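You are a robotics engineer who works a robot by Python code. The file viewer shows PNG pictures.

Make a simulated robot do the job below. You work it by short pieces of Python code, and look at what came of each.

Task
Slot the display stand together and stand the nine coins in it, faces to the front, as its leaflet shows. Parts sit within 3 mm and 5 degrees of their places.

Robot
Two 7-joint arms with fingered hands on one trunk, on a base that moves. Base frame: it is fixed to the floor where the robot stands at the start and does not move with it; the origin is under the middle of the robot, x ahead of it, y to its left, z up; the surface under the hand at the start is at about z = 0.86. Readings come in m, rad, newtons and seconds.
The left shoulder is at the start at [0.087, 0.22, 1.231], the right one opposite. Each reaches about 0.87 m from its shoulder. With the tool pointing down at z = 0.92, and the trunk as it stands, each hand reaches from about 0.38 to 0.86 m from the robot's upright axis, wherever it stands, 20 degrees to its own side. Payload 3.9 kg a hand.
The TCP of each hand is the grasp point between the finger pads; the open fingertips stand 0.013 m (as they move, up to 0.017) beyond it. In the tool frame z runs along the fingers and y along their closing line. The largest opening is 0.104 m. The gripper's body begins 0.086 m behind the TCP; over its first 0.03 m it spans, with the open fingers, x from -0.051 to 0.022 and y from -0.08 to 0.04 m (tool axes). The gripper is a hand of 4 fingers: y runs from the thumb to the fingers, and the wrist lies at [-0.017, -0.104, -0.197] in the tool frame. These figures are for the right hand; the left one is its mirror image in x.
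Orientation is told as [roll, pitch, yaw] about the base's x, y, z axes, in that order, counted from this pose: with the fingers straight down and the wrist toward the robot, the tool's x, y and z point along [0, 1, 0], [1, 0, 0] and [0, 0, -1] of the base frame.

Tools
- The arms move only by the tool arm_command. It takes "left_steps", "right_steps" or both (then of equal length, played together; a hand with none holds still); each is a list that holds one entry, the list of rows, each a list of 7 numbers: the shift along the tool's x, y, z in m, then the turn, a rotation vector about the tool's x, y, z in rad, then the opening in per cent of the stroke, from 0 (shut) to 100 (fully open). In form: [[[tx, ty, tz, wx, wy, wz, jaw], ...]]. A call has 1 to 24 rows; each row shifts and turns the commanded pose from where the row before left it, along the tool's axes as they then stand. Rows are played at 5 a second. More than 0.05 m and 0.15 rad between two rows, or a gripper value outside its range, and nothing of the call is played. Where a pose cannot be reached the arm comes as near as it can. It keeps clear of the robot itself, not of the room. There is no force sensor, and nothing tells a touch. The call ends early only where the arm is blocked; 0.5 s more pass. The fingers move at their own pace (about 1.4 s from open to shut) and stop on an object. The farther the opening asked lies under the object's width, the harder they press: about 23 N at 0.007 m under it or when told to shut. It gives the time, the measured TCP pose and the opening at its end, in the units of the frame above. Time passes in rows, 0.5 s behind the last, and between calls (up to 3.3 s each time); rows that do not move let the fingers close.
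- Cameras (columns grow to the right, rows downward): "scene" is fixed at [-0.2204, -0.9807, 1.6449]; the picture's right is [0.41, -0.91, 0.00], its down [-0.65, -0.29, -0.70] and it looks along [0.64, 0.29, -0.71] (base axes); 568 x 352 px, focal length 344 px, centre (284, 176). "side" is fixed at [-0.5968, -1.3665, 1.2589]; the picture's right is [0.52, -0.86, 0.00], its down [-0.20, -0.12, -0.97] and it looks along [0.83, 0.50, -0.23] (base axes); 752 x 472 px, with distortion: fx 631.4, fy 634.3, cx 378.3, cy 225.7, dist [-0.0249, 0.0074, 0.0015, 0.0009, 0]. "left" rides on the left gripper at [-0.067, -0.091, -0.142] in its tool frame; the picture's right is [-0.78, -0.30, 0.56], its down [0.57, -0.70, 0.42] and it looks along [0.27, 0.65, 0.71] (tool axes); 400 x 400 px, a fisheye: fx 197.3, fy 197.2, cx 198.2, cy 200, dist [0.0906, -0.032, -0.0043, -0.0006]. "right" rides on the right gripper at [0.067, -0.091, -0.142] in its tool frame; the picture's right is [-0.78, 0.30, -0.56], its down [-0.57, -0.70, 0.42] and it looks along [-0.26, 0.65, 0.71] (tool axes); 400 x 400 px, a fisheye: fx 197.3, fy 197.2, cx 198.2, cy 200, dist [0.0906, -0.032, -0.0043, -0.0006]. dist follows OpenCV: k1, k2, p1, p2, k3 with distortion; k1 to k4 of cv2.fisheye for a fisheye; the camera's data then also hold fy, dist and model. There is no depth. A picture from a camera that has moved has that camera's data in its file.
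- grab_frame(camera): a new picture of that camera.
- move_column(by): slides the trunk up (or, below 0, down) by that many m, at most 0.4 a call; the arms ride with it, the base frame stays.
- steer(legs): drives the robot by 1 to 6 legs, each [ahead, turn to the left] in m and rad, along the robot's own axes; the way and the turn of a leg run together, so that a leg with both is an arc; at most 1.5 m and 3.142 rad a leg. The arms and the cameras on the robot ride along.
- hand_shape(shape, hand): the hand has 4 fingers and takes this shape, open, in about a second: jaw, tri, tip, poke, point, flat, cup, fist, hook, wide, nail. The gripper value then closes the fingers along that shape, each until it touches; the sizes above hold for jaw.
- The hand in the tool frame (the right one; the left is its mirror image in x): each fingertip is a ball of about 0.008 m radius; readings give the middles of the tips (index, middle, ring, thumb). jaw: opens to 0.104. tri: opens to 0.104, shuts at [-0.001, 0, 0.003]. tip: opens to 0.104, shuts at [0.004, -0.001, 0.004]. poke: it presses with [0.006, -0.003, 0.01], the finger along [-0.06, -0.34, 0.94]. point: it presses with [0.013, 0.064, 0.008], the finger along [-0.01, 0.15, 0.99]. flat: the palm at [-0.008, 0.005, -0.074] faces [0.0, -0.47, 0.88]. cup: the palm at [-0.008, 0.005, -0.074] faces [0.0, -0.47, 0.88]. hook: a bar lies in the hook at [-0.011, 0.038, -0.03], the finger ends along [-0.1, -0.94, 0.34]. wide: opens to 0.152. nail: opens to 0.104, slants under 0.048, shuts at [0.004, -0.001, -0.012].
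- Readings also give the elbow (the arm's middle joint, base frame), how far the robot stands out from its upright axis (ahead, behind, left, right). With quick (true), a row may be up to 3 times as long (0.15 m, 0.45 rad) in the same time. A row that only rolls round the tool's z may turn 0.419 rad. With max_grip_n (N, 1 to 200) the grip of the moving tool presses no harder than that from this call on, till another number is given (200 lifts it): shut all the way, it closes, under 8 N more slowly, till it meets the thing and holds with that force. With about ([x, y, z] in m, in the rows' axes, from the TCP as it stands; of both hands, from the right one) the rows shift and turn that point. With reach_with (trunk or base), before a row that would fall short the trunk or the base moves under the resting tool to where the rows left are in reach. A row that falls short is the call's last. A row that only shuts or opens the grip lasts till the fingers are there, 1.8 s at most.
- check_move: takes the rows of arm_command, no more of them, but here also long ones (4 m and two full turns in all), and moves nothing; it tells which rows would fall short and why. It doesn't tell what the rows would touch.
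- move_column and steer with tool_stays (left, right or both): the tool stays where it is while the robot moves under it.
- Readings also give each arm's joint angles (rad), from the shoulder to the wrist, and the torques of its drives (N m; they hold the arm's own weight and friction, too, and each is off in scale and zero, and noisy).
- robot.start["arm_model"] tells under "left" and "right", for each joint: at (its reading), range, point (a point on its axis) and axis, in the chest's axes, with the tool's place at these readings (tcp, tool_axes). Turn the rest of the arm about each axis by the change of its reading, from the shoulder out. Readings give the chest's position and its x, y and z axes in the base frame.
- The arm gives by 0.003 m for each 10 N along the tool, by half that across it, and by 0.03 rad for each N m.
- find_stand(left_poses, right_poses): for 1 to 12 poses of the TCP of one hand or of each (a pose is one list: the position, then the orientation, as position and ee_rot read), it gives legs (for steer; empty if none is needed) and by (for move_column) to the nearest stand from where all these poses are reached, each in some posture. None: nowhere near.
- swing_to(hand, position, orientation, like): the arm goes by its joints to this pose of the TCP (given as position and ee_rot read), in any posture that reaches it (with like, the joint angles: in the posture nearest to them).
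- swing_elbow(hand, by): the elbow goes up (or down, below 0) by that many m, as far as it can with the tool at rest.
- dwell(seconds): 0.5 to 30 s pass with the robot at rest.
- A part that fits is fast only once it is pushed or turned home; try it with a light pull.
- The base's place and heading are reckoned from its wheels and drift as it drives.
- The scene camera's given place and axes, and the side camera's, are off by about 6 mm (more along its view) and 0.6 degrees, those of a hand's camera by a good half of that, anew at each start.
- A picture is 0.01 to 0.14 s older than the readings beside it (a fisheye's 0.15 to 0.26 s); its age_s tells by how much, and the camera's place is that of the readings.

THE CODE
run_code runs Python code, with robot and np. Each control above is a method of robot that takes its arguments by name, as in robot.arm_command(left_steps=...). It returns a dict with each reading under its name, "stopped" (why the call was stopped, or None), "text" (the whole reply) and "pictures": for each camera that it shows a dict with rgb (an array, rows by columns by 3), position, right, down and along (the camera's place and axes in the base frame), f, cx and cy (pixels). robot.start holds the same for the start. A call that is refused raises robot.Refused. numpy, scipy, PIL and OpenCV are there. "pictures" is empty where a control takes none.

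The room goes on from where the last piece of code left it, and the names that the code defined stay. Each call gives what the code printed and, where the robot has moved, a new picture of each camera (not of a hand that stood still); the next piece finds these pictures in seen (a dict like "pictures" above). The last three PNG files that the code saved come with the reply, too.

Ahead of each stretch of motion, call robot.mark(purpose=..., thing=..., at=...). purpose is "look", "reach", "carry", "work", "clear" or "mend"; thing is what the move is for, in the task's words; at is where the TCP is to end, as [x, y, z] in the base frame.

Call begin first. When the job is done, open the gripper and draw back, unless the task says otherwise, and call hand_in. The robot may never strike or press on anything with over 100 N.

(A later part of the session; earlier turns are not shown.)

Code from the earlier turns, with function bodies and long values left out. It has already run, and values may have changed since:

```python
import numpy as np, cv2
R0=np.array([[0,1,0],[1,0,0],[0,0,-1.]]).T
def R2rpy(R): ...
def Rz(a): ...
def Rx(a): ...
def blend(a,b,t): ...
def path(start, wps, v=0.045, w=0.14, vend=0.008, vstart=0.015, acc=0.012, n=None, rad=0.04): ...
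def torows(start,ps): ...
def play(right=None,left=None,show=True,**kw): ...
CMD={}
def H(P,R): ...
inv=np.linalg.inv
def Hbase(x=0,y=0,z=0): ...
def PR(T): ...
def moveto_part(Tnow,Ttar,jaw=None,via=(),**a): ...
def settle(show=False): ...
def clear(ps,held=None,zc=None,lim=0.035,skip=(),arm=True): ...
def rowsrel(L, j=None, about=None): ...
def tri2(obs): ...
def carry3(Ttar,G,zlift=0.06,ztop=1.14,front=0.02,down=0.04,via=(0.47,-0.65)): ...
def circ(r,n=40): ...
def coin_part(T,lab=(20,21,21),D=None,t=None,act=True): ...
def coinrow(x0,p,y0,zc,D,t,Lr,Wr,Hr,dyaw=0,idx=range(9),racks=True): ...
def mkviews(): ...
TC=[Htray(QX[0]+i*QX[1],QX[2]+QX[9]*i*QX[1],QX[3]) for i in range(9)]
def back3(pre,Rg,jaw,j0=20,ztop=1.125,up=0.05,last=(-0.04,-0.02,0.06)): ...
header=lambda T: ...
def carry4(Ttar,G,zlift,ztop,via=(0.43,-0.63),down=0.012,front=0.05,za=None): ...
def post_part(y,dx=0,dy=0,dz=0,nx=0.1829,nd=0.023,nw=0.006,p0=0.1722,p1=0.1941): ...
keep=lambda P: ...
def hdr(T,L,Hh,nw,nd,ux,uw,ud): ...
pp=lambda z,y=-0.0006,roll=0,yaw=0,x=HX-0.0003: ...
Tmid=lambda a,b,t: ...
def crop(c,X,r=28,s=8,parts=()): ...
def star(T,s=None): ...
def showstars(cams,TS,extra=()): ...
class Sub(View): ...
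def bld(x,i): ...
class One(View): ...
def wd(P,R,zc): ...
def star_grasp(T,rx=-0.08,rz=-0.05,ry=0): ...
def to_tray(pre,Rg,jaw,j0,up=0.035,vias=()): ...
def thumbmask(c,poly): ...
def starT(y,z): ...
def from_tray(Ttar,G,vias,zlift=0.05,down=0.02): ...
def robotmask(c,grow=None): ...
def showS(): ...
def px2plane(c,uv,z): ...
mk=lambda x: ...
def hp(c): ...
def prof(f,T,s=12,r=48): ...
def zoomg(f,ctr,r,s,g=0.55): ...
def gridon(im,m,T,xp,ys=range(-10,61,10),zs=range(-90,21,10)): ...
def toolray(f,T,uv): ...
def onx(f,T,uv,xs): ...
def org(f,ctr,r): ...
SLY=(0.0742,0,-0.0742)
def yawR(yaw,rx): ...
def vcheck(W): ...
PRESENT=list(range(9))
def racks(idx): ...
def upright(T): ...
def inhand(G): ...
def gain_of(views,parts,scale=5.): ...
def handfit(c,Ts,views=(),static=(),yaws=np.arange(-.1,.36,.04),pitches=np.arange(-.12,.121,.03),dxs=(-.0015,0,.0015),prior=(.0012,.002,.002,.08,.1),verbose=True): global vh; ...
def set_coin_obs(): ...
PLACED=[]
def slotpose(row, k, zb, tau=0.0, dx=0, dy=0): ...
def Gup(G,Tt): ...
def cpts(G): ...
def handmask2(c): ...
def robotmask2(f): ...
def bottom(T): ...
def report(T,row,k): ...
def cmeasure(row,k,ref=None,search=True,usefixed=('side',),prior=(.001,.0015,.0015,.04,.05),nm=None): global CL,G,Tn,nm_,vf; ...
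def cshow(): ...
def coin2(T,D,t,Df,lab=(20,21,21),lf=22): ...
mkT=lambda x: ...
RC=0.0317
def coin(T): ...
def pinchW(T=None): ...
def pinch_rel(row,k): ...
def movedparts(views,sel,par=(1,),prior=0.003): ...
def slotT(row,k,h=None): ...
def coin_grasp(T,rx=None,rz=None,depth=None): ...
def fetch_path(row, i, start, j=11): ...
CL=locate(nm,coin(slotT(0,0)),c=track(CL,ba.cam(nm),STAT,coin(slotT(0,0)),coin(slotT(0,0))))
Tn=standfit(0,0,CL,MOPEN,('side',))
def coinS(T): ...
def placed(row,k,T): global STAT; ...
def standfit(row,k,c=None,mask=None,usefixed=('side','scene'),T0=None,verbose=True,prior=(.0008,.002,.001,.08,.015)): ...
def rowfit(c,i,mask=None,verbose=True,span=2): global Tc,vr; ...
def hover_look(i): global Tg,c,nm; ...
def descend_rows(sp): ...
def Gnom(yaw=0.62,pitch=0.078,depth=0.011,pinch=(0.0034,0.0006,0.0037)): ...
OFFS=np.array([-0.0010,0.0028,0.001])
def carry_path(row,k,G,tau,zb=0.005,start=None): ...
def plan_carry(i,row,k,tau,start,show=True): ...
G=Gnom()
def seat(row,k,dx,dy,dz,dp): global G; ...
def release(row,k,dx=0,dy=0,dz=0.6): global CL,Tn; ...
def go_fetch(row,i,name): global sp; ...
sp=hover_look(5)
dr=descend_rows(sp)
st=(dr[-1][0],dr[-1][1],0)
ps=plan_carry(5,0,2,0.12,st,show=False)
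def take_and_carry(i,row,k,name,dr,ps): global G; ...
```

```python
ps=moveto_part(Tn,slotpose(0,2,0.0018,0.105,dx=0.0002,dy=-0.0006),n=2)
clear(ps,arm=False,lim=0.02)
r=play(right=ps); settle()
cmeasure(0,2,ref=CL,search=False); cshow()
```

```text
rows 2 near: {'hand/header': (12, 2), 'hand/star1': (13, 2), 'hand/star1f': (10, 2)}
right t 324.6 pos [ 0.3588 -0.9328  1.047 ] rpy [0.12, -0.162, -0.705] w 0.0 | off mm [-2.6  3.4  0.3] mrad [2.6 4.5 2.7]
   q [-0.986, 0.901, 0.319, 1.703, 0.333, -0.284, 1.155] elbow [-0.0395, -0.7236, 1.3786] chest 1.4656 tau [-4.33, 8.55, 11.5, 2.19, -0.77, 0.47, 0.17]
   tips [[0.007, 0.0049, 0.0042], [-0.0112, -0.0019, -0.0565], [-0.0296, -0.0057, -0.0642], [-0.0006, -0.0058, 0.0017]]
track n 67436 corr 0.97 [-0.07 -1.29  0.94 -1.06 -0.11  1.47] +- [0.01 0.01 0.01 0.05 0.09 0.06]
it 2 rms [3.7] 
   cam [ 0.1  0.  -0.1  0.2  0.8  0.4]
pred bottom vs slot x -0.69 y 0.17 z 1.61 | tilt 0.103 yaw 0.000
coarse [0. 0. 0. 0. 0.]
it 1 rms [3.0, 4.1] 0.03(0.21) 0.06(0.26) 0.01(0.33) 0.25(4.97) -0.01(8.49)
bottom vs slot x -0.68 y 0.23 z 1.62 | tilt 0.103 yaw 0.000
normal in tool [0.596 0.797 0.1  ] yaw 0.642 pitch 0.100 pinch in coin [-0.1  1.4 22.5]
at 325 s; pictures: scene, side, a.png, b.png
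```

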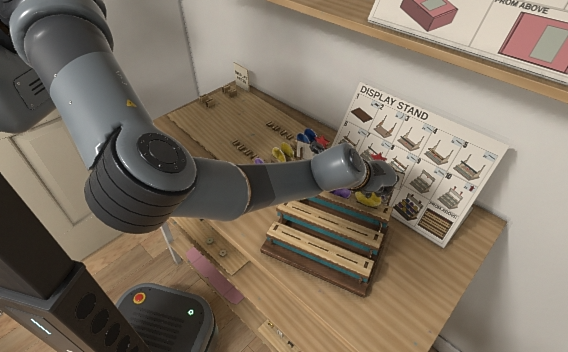

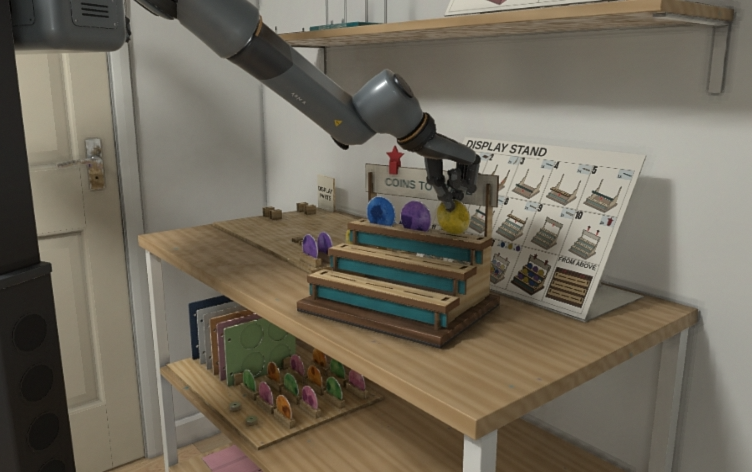

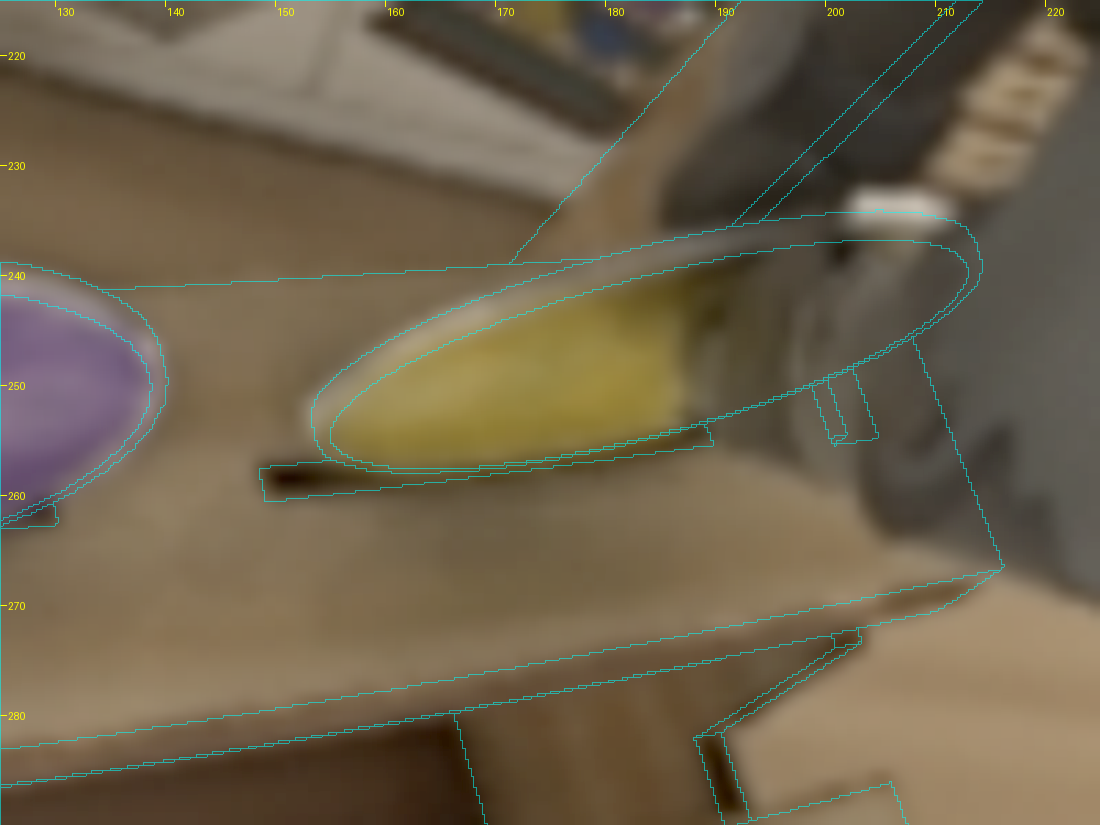

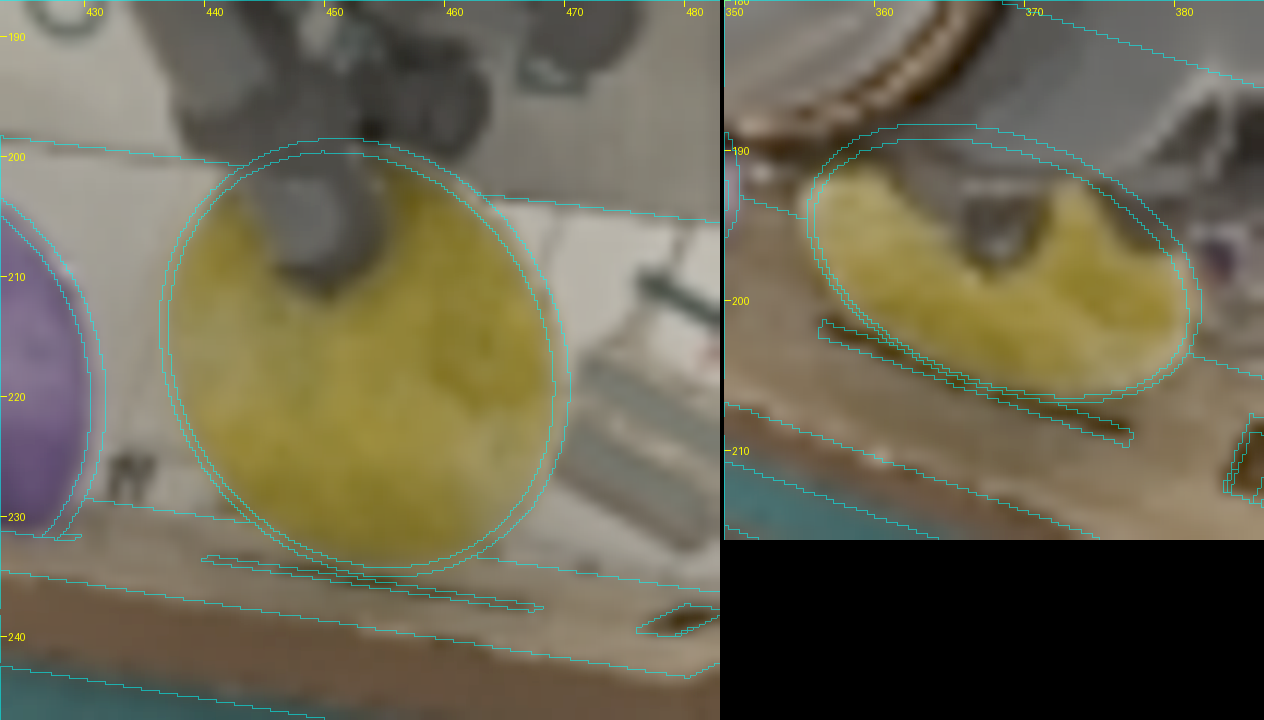

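```python
ps=rowsrel([(0.65,-0.5,-0.8),(0.75,-0.7,-3.2),(1.0,-0.8,-5.8)])
r=play(right=ps); settle()
cmeasure(0,2,ref=CL,search=False,prior=(.0006,.0015,.003,.01,.03)); cshow()
```

```text
right t 326.0 pos [ 0.3607 -0.932   1.0399] rpy [0.119, -0.164, -0.703] w 0.0 | off mm [-1.7  5.  -1. ] mrad [0.5 3.6 4.5]
   q [-0.965, 0.892, 0.307, 1.686, 0.326, -0.279, 1.148] elbow [-0.0388, -0.7216, 1.3724] chest 1.4656 tau [-4.33, 8.65, 11.28, 1.83, -0.78, 0.47, 0.14]
   tips [[0.007, 0.0049, 0.0042], [-0.0112, -0.0019, -0.0565], [-0.0296, -0.0057, -0.0642], [0.0006, -0.0052, 0.0021]]
track n 67070 corr 0.97 [-0.58 -2.2   0.43 -0.43 -0.07  2.04] +- [0.01 0.01 0.01 0.05 0.09 0.06]
it 1 rms [3.6] 
   cam [-0.  -0.   0.  -0.3 -0.1 -0.2]
pred bottom vs slot x 0.16 y 0.20 z -4.66 | tilt 0.103 yaw 0.001
coarse [0. 0. 0. 0. 0.]
it 4 rms [3.1, 4.4] 0.34(0.22) 0.37(0.26) 0.50(0.42) -7.79(4.94) 2.48(9.68)
bottom vs slot x 0.86 y 0.58 z -4.08 | tilt 0.111 yaw 0.003
normal in tool [0.598 0.796 0.093] yaw 0.645 pitch 0.093 pinch in coin [ 0.2  1.3 21.9]
at 327 s; pictures: scene, right, side, a.png, b.png
```

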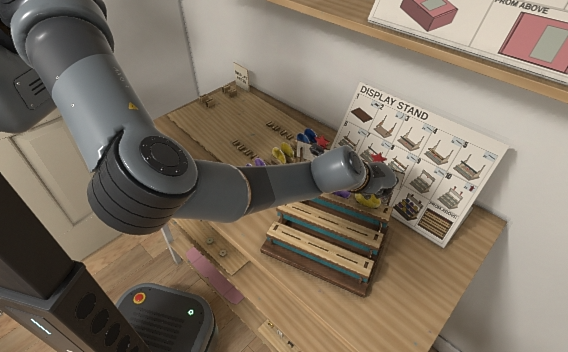

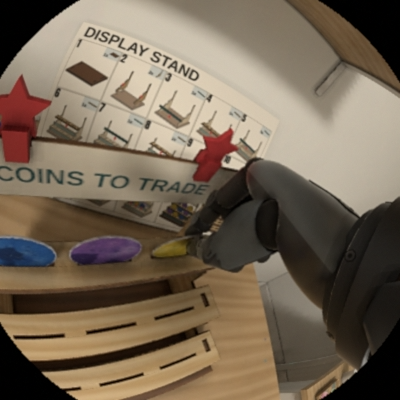

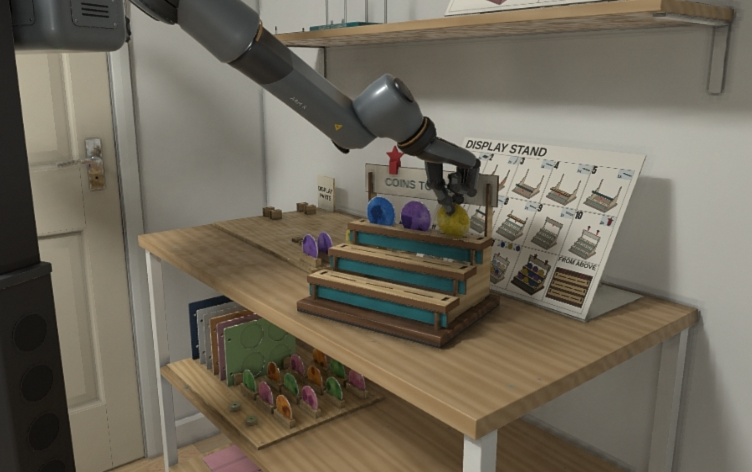

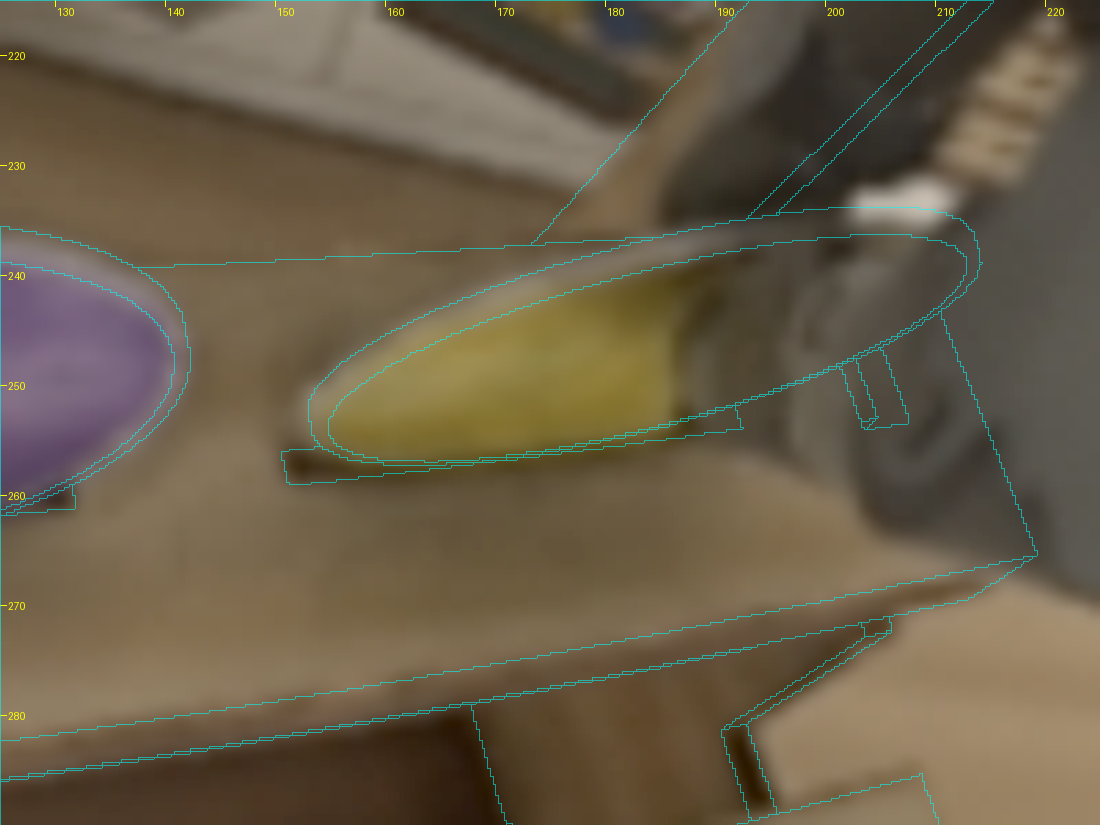

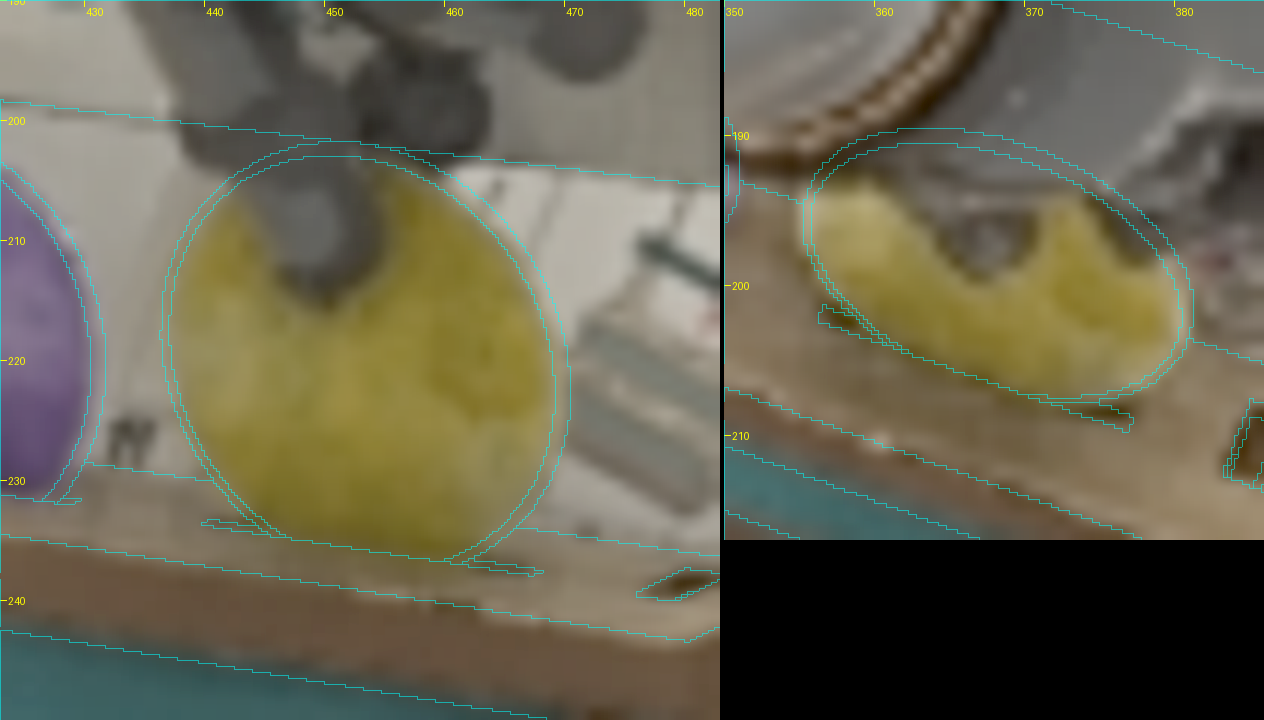

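```python
seat(0,2,5.6,-1.3,-8.3,-70)
```

```text
rows 3 near: {'hand/header': (8, 3), 'hand/star1': (12, 3), 'hand/star1f': (9, 1), 'hand/postR': (17, 3)}
right t 327.6 pos [ 0.3661 -0.9346  1.0346] rpy [0.162, -0.222, -0.71] w 0.0 | off mm [-1.6  4.   2.2] mrad [-1.6  2.   5.7]
   q [-0.904, 0.815, 0.311, 1.637, 0.279, -0.215, 1.121] elbow [-0.0399, -0.7113, 1.3462] chest 1.4656 tau [-5.08, 8.62, 9.13, 2.18, -0.59, 0.3, 0.11]
   tips [[0.007, 0.0049, 0.0042], [-0.0112, -0.0019, -0.0565], [-0.0296, -0.0057, -0.0642], [0.0006, -0.0052, 0.0021]]
track n 62749 corr 0.92 [-0.07 -0.7   0.28 -1.94  0.51  1.04] +- [0.01 0.01 0.01 0.05 0.1  0.06]
it 2 rms [3.5] 
   cam [ 0.  -0.  -0.   0.5 -0.  -0.3]
pred bottom vs slot x 0.98 y -0.66 z -10.99 | tilt -0.002 yaw 0.004
coarse [0. 0. 0. 0. 0.]
it 3 rms [3.4, 4.1] 0.40(0.30) 0.01(0.30) 0.26(0.50) 18.20(8.79) 6.83(12.75)
bottom vs slot x 0.43 y -0.67 z -10.72 | tilt -0.020 yaw 0.011
normal in tool [0.581 0.76  0.29 ] yaw 0.653 pitch 0.294 pinch in coin [-0.4  1.4 21.6]
at 328 s; pictures: scene, right, side, a.png, b.png
```

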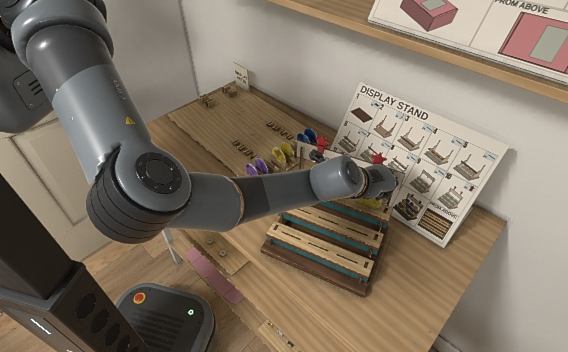

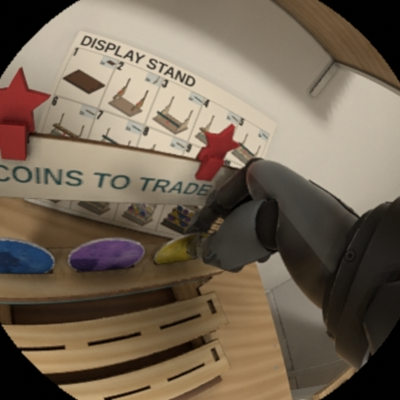

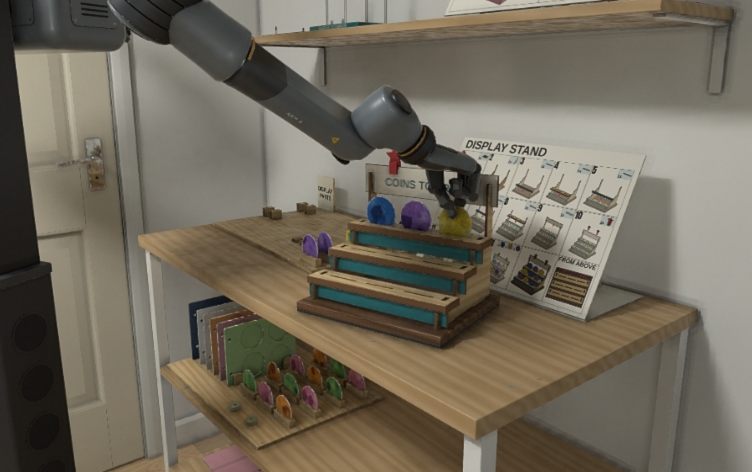

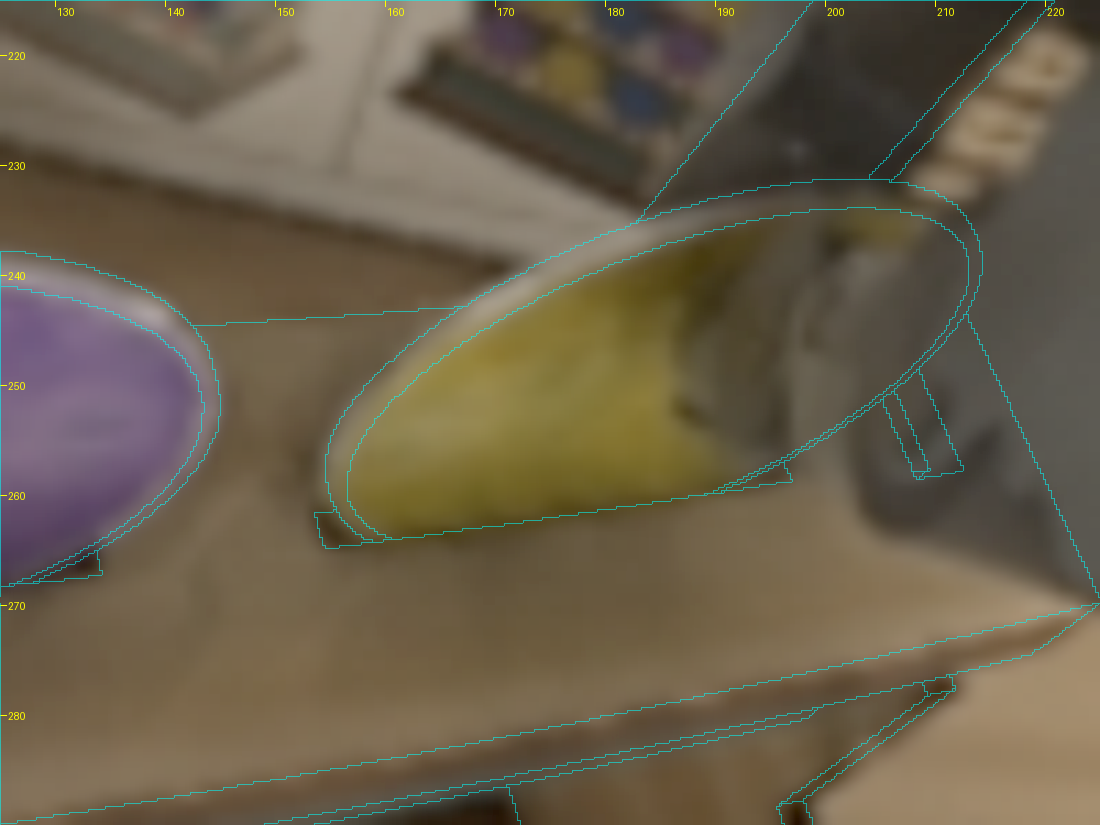

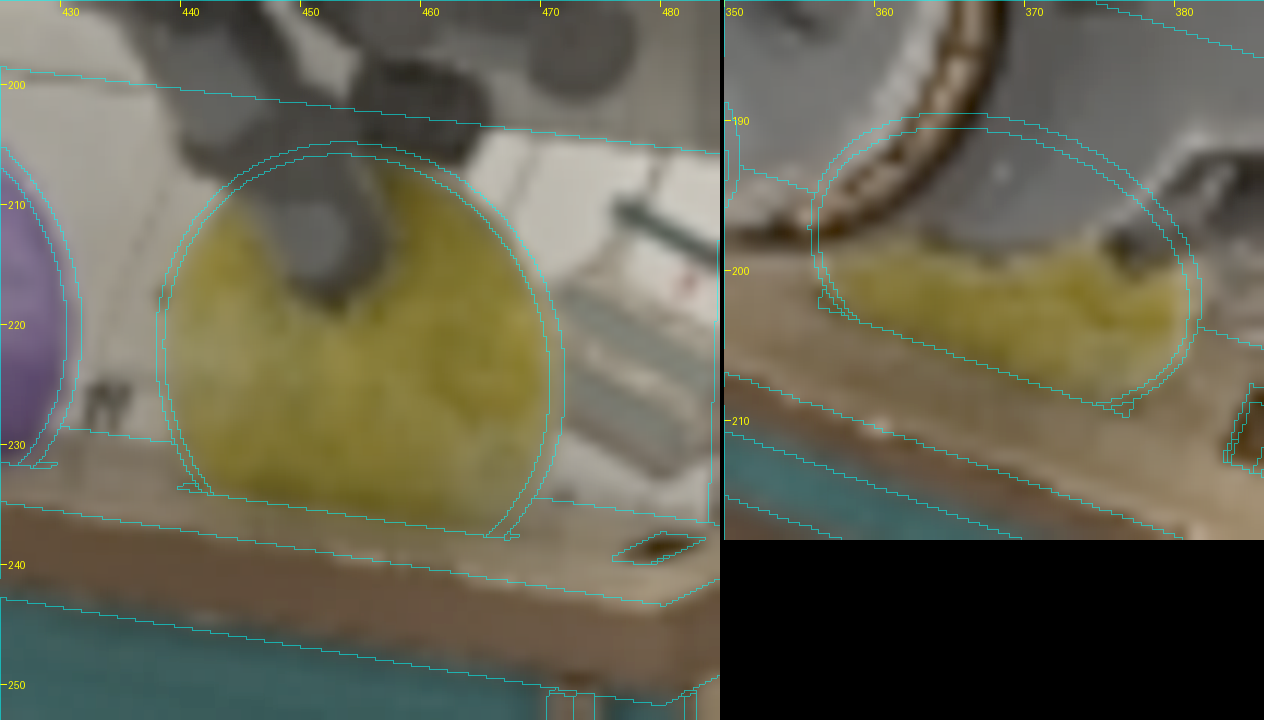

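```python
robot.mark(purpose='clear',thing='yellow coin',at=list(map(float,CMD['right'][0]+[0,0,0.034])))
release(0,2,dz=0.3)
placed(0,2,Tn)
ps=go_fetch(0,4,'yellow coin')
```

```text
right t 329.5 pos [ 0.3653 -0.9351  1.0322] rpy [0.164, -0.22, -0.711] w 0.0107 | off mm [-2.4  3.5 -0.5] mrad [1.2 2.3 5.2]
   q [-0.904, 0.815, 0.309, 1.634, 0.281, -0.213, 1.121] elbow [-0.0399, -0.7113, 1.3462] chest 1.4645 tau [-5.04, 9.34, 10.91, 2.42, -0.67, 0.59, 0.15]
   tips [[0.0075, 0.0136, 0.0042], [-0.0108, -0.003, -0.0474], [-0.03, -0.0067, -0.0544], [-0.0003, -0.014, 0.0026]]
track n 67412 corr 0.98 [-0.79 -1.46  0.14 -1.43  0.97 -0.58] +- [0.01 0.01 0.01 0.05 0.08 0.06]
it 2 rms [3.5] 
   cam [ 0.   0.  -0.1  0.4  0.2  0.6]
it 4 rms [3.4, 4.0] 0.05(0.46) -1.18(0.26) 0.51(0.32) 14.08(8.73) -9.44(9.23)
coin 0 2 centre off mm [ 0.41 -1.18  0.51] bottom vs slot x -0.04 y -1.18 z -11.49 | tilt -0.014 yaw -0.009
rows 13 near: {'hand/header': (14, 1), 'hand/star1': (12, 1), 'hand/star1f': (7, 1), 'hand/coinS01': (12, 1), 'hand/coinS02': (11, 1), 'hand/coinS00': (18, 3), 'hand/star2f': (20, 4), 'hand/coin4': (10, 13), 'hand/coin4b': (19, 13)}
   min wrist-shoulder 0.316 max 0.495
15 every row is in reach
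right fingertips at the last pose, as
at 330 s; pictures: scene, right, side, a.png, b.png
```

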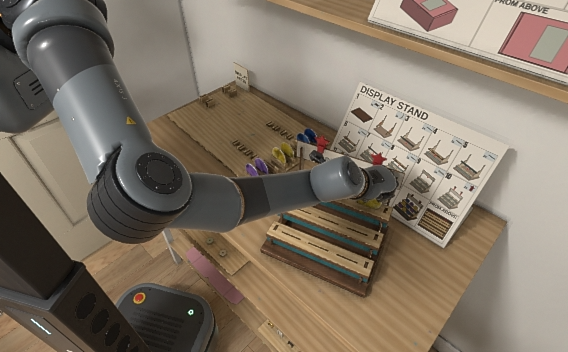

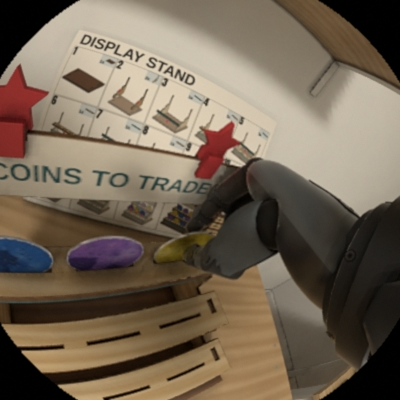

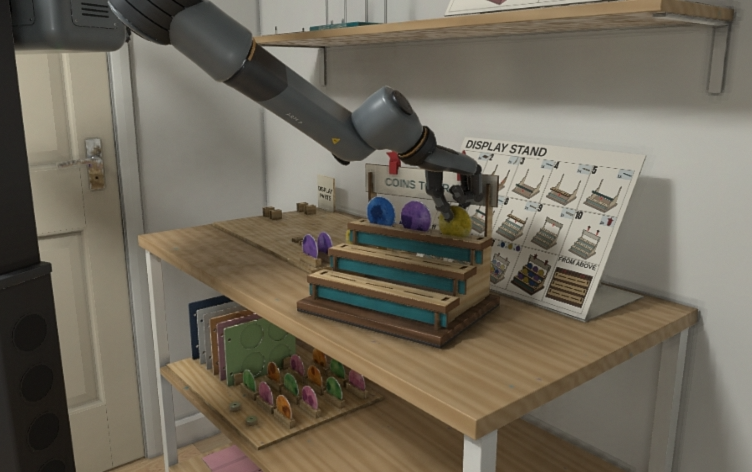

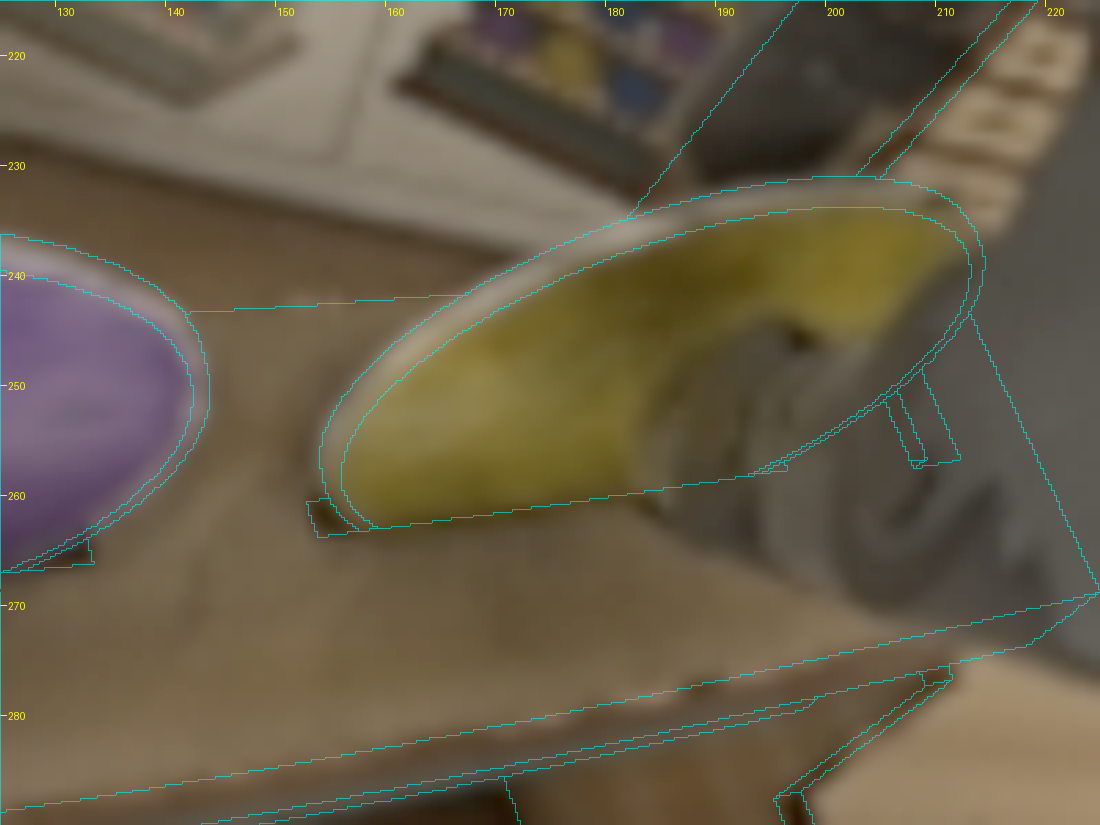

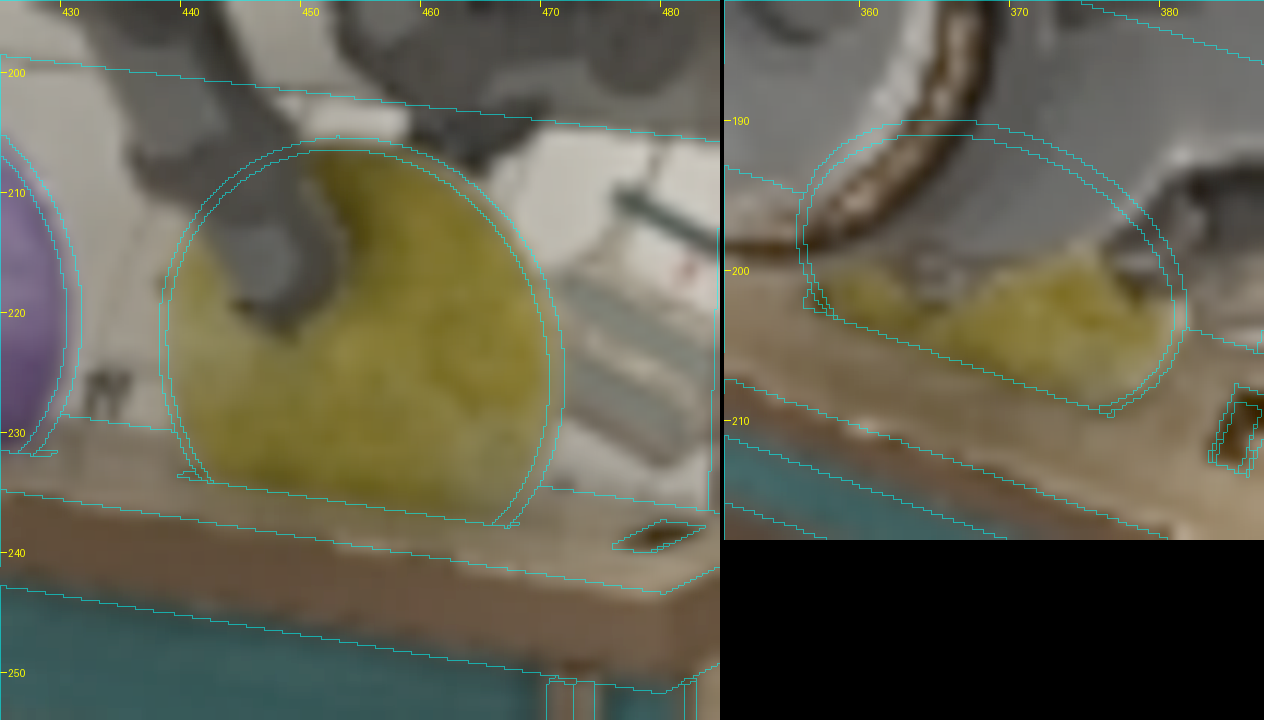

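```python
robot.mark(purpose='reach',thing='yellow coin',at=list(map(float,coin_grasp(TC[4])[0])))
r=play(right=ps); settle()
def prep_take(i,row,k,tau,show=False):
    global sp,dr,ps
    sp=hover_look(i); dr=descend_rows(sp); st=(dr[-1][0],dr[-1][1],0)
    ps=plan_carry(i,row,k,tau,st,show=show)
    t=robot.check_move(right_steps=[torows(CMD['right'],dr+ps)])['text']; print(len(ps),t[:100])
def Gnom(yaw=0.64,pitch=0.085,depth=0.0103,pinch=(0.0034,-0.0005,0.0037)):
    R=R0@Rx(-pitch)@Rz(yaw); return inv(H(np.array([0,0.0008,RC-depth])-R@pinch,R))
prep_take(4,1,0,0.0,show=True)
for kk in PLACED: standfit(*kk,verbose=False)
```

```text
right t 333.4 pos [ 0.5703 -0.6323  0.9549] rpy [0.041, -0.058, -0.96] w 0.0106 | off mm [-2.   3.7  0.4] mrad [ 5.9  2.  -0.6]
   q [-0.075, 0.3, -0.108, 1.513, -0.398, -1.164, 1.391] elbow [0.1406, -0.5708, 1.1833] chest 1.4642 tau [9.5, 4.79, 4.03, 5.96, -1.31, 0.36, 0.19]
   tips [[0.0075, 0.0136, 0.0042], [-0.0111, -0.004, -0.0458], [-0.0308, -0.0065, -0.0537], [-0.0003, -0.014, 0.0026]]
coarse [-2.  0.  0.]
it 4 rms [3.0] -0.11(0.05) 0.02(0.11) 0.81(0.13) 2.89(3.79) -0.20(0.30) 0.14(9.84)
pinch in coin: seen [ 0.3 -0.1 52.1] cmd [ 4.8 -1.8 51.9]  want z 21.2
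[ 0.572 -0.636  0.939] [ 0.04 -0.06 -0.96] 0.506
[ 0.572 -0.636  0.954] [ 0.04 -0.06 -0.96] 0.496
[ 0.572 -0.636  0.976] [ 0.04 -0.06 -0.96] 0.482
[ 0.554 -0.633  0.998] [ 0.04 -0.06 -0.91] 0.451
[ 0.512 -0.626  1.   ] [ 0.04 -0.06 -0.81] 0.415
[ 0.469 -0.618  1.001] [ 0.04 -0.06 -0.71] 0.381
[ 0.427 -0.613  1.002] [ 0.05 -0.07 -0.61] 0.352
[ 0.384 -0.618  1.007] [ 0.05 -0.07 -0.53] 0.329
[ 0.346 -0.637  1.015] [ 0.05 -0.07 -0.51] 0.314
[ 0.313 -0.664  1.024] [ 0.05 -0.07 -0.5 ] 0.308
[ 0.298 -0.703  1.029] [ 0.05 -0.07 -0.53] 0.32
[ 0.302 -0.739  1.029] [ 0.05 -0.07 -0.58] 0.34
[ 0.307 -0.764  1.026] [ 0.05 -0.07 -0.62] 0.356
[ 0.311 -0.777  1.021] [ 0.05 -0.07 -0.66] 0.366
[ 0.315 -0.785  1.016] [ 0.05 -0.07 -0.7 ] 0.375
rows 12 near: {'part/coin3': (14, 2), 'part/coin1': (18, 3), 'part/shelf2': (4, 12)}
   min wrist-shoulder 0.307 max 0.47
15 every row is in reach
right fingertips at the last pose, as now bent (base frame): [[0.329, -0.784, 
coin 0 0 centre off mm [0.5  0.62 0.73] bottom vs slot x 0.12 y 0.62 z -11.27 | tilt -0.012 yaw -0.004
coin 0 1 centre off mm [0.03 0.96 1.01] bottom vs slot x 0.15 y 0.96 z -10.99 | tilt 0.004 yaw -0.003
coin 0 2 centre off mm [ 0.89 -0.36  0.62] bottom vs slot x -0.06 y -0.36 z -11.37 | tilt -0.030 yaw -0.001
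at 334 s; pictures: scene, right, side, a.png
```

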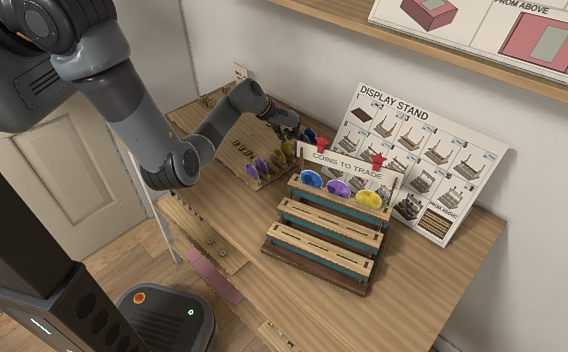

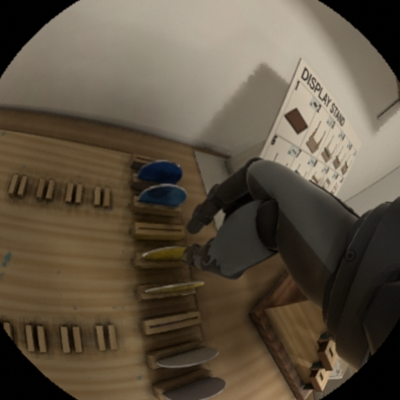

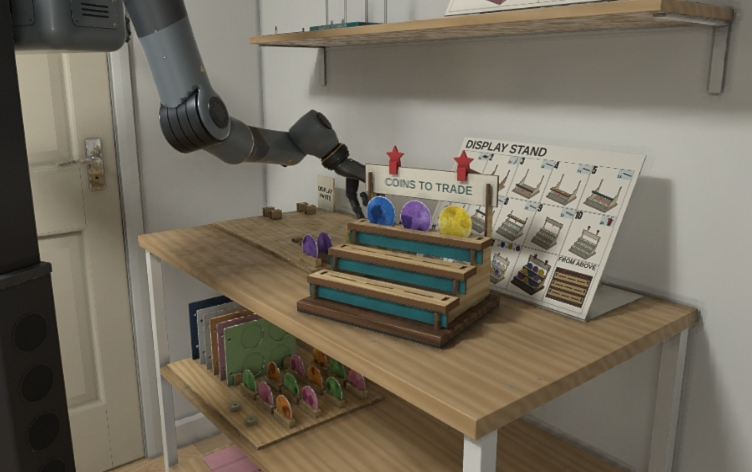

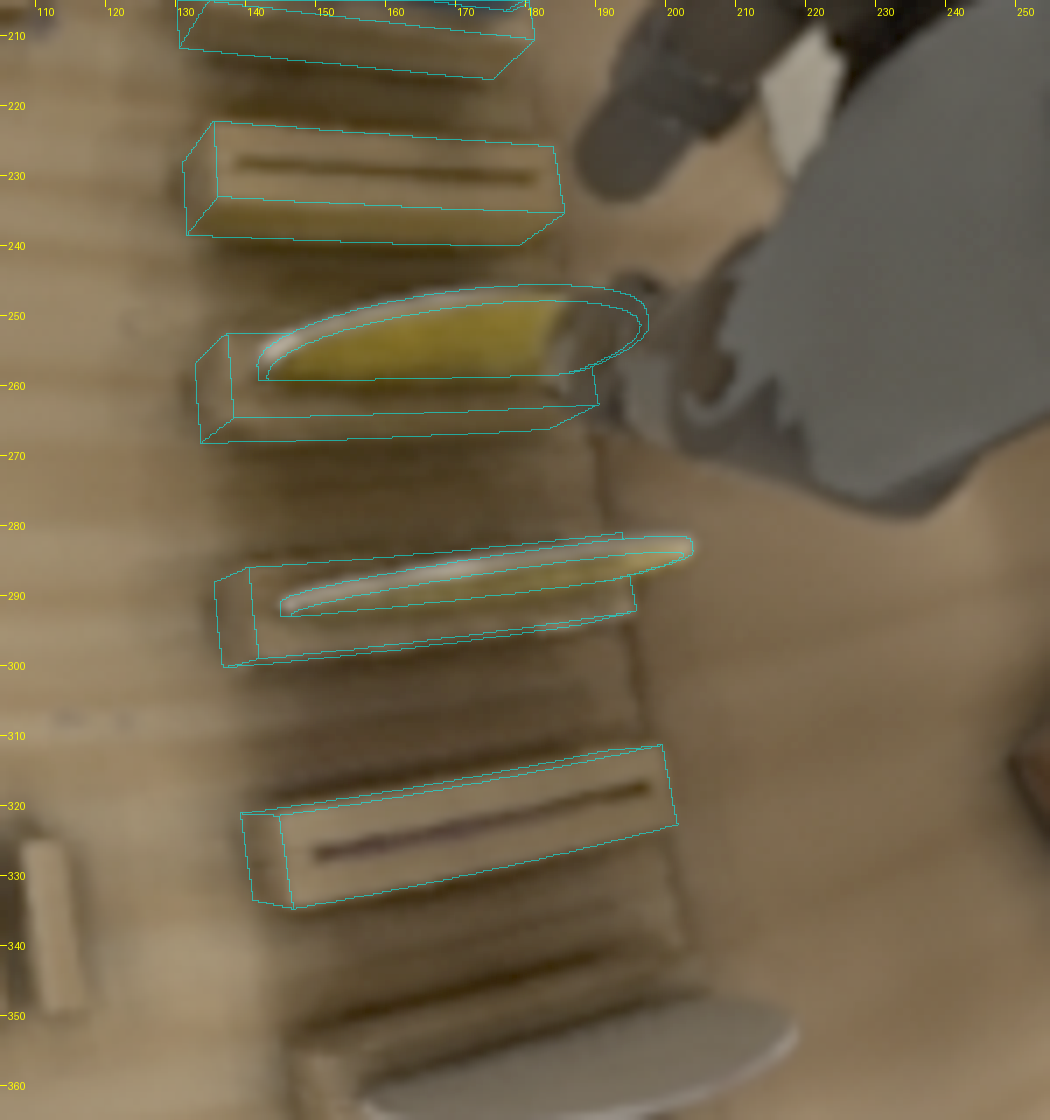

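```python
def carry_path(row,k,G,tau,zb=0.0045,start=None):
    start=start or CMD['right']; P0,R0_,j=start; Tt=H(-OFFS,np.eye(3))@slotpose(row,k,zb,tau)@inv(G); Ph,Rh=PR(Tt); B=Hbase()[:3,:3]
    zt=Ph[2]+0.014; xf={0:0.345,1:0.298,2:0.245}[row]; yw=lambda a:Rz(a)@Rh
    W=[(P0+[0,0,0.03],R0_,j,0.016,0.0),(np.r_[P0[:2],0.998],R0_,j,0.03,0.022)]
    if P0[0]>0.47: W.append((np.array([0.40,-0.615,1.003]),blend((P0,R0_,0),(Ph,yw(0.33),0),0.8)[1],j,None,0.06))
    W.append((np.array([xf,-0.685,zt-0.010 if row==1 else zt+0.002]),yw(0.36 if row==1 else 0.25),j,None,0.05))
    if k==0: W.append((Ph+B@[-0.010,0.020,0.013],yw(0.08),j,None,0.03))
    else:
        W.append((Ph+B@[-0.024,SLY[0]-SLY[k],0.016],yw(0.12),j,None,0.04)); W.append((Ph+B@[-0.020,0.008,0.013],yw(0.02),j,None,0.015))
    W.append((Ph,Rh,j,0.012))
    return path(start,W)
st=(dr[-1][0],dr[-1][1],0); ps=plan_carry(4,1,0,0.0,st,show=False)
t=robot.check_move(right_steps=[torows(CMD['right'],dr+ps)])['text']; assert t.startswith('every')
take_and_carry(4,1,0,'yellow coin',dr,ps)
```

```text
rows 12 near: {'part/coin3': (13, 2), 'part/coin1': (19, 4), 'part/shelf2': (4, 12), 'part/step2L': (16, 9)}
   min wrist-shoulder 0.326 max 0.472
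right t 336.0 pos [ 0.5707 -0.6319  0.9227] rpy [0.04, -0.061, -0.956] w 0.0 | off mm [-1.3  3.8 -0.8] mrad [2.8 1.1 3.4]
   q [-0.059, 0.286, -0.124, 1.405, -0.435, -1.086, 1.449] elbow [0.1432, -0.5631, 1.1866] chest 1.4642 tau [10.37, 4.65, 3.86, 5.58, -1.26, 0.34, 0.18]
   tips [[0.0072, 0.0055, 0.0042], [-0.0111, -0.004, -0.0458], [-0.0294, -0.0065, -0.0551], [0.0, -0.0069, 0.0032]]
right t 339.5 pos [ 0.312  -0.7833  1.0156] rpy [0.048, -0.063, -0.688] w 0.0 | off mm [-3.1  1.9  0.6] mrad [1.1 5.8 6.8]
   q [-1.011, 0.452, 0.241, 2.103, 0.059, -0.63, 0.962] elbow [-0.1034, -0.6237, 1.3213] chest 1.4656 tau [-6.16, 4.69, 7.64, 4.86, -1.05, 0.48, 0.15]
   tips [[0.0068, 0.0051, 0.0046], [-0.0113, -0.0026, -0.0567], [-0.0294, -0.0047, -0.0643], [-0.0011, -0.0054, 0.0021]]
it 4 rms [3.4] 
   cam [-0.5 -1.5  0.  -0.5  0.  -0.7]
pred bottom vs slot x -0.97 y 1.06 z 4.34 | tilt -0.006 yaw 0.006
coarse [ 1.  0.  0. 20. 40.]
it 8 rms [3.4, 4.5] 1.23(0.19) -3.33(0.26) 1.30(0.22) 12.18(5.55) 35.11(9.46)
bottom vs slot x -0.35 y -2.30 z 5.64 | tilt -0.018 yaw 0.041
normal in tool [0.622 0.777 0.097] yaw 0.675 pitch 0.097 pinch in coin [-0.8  3.3 20.4]
at 340 s; pictures: scene, right, side, a.png, b.png
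```

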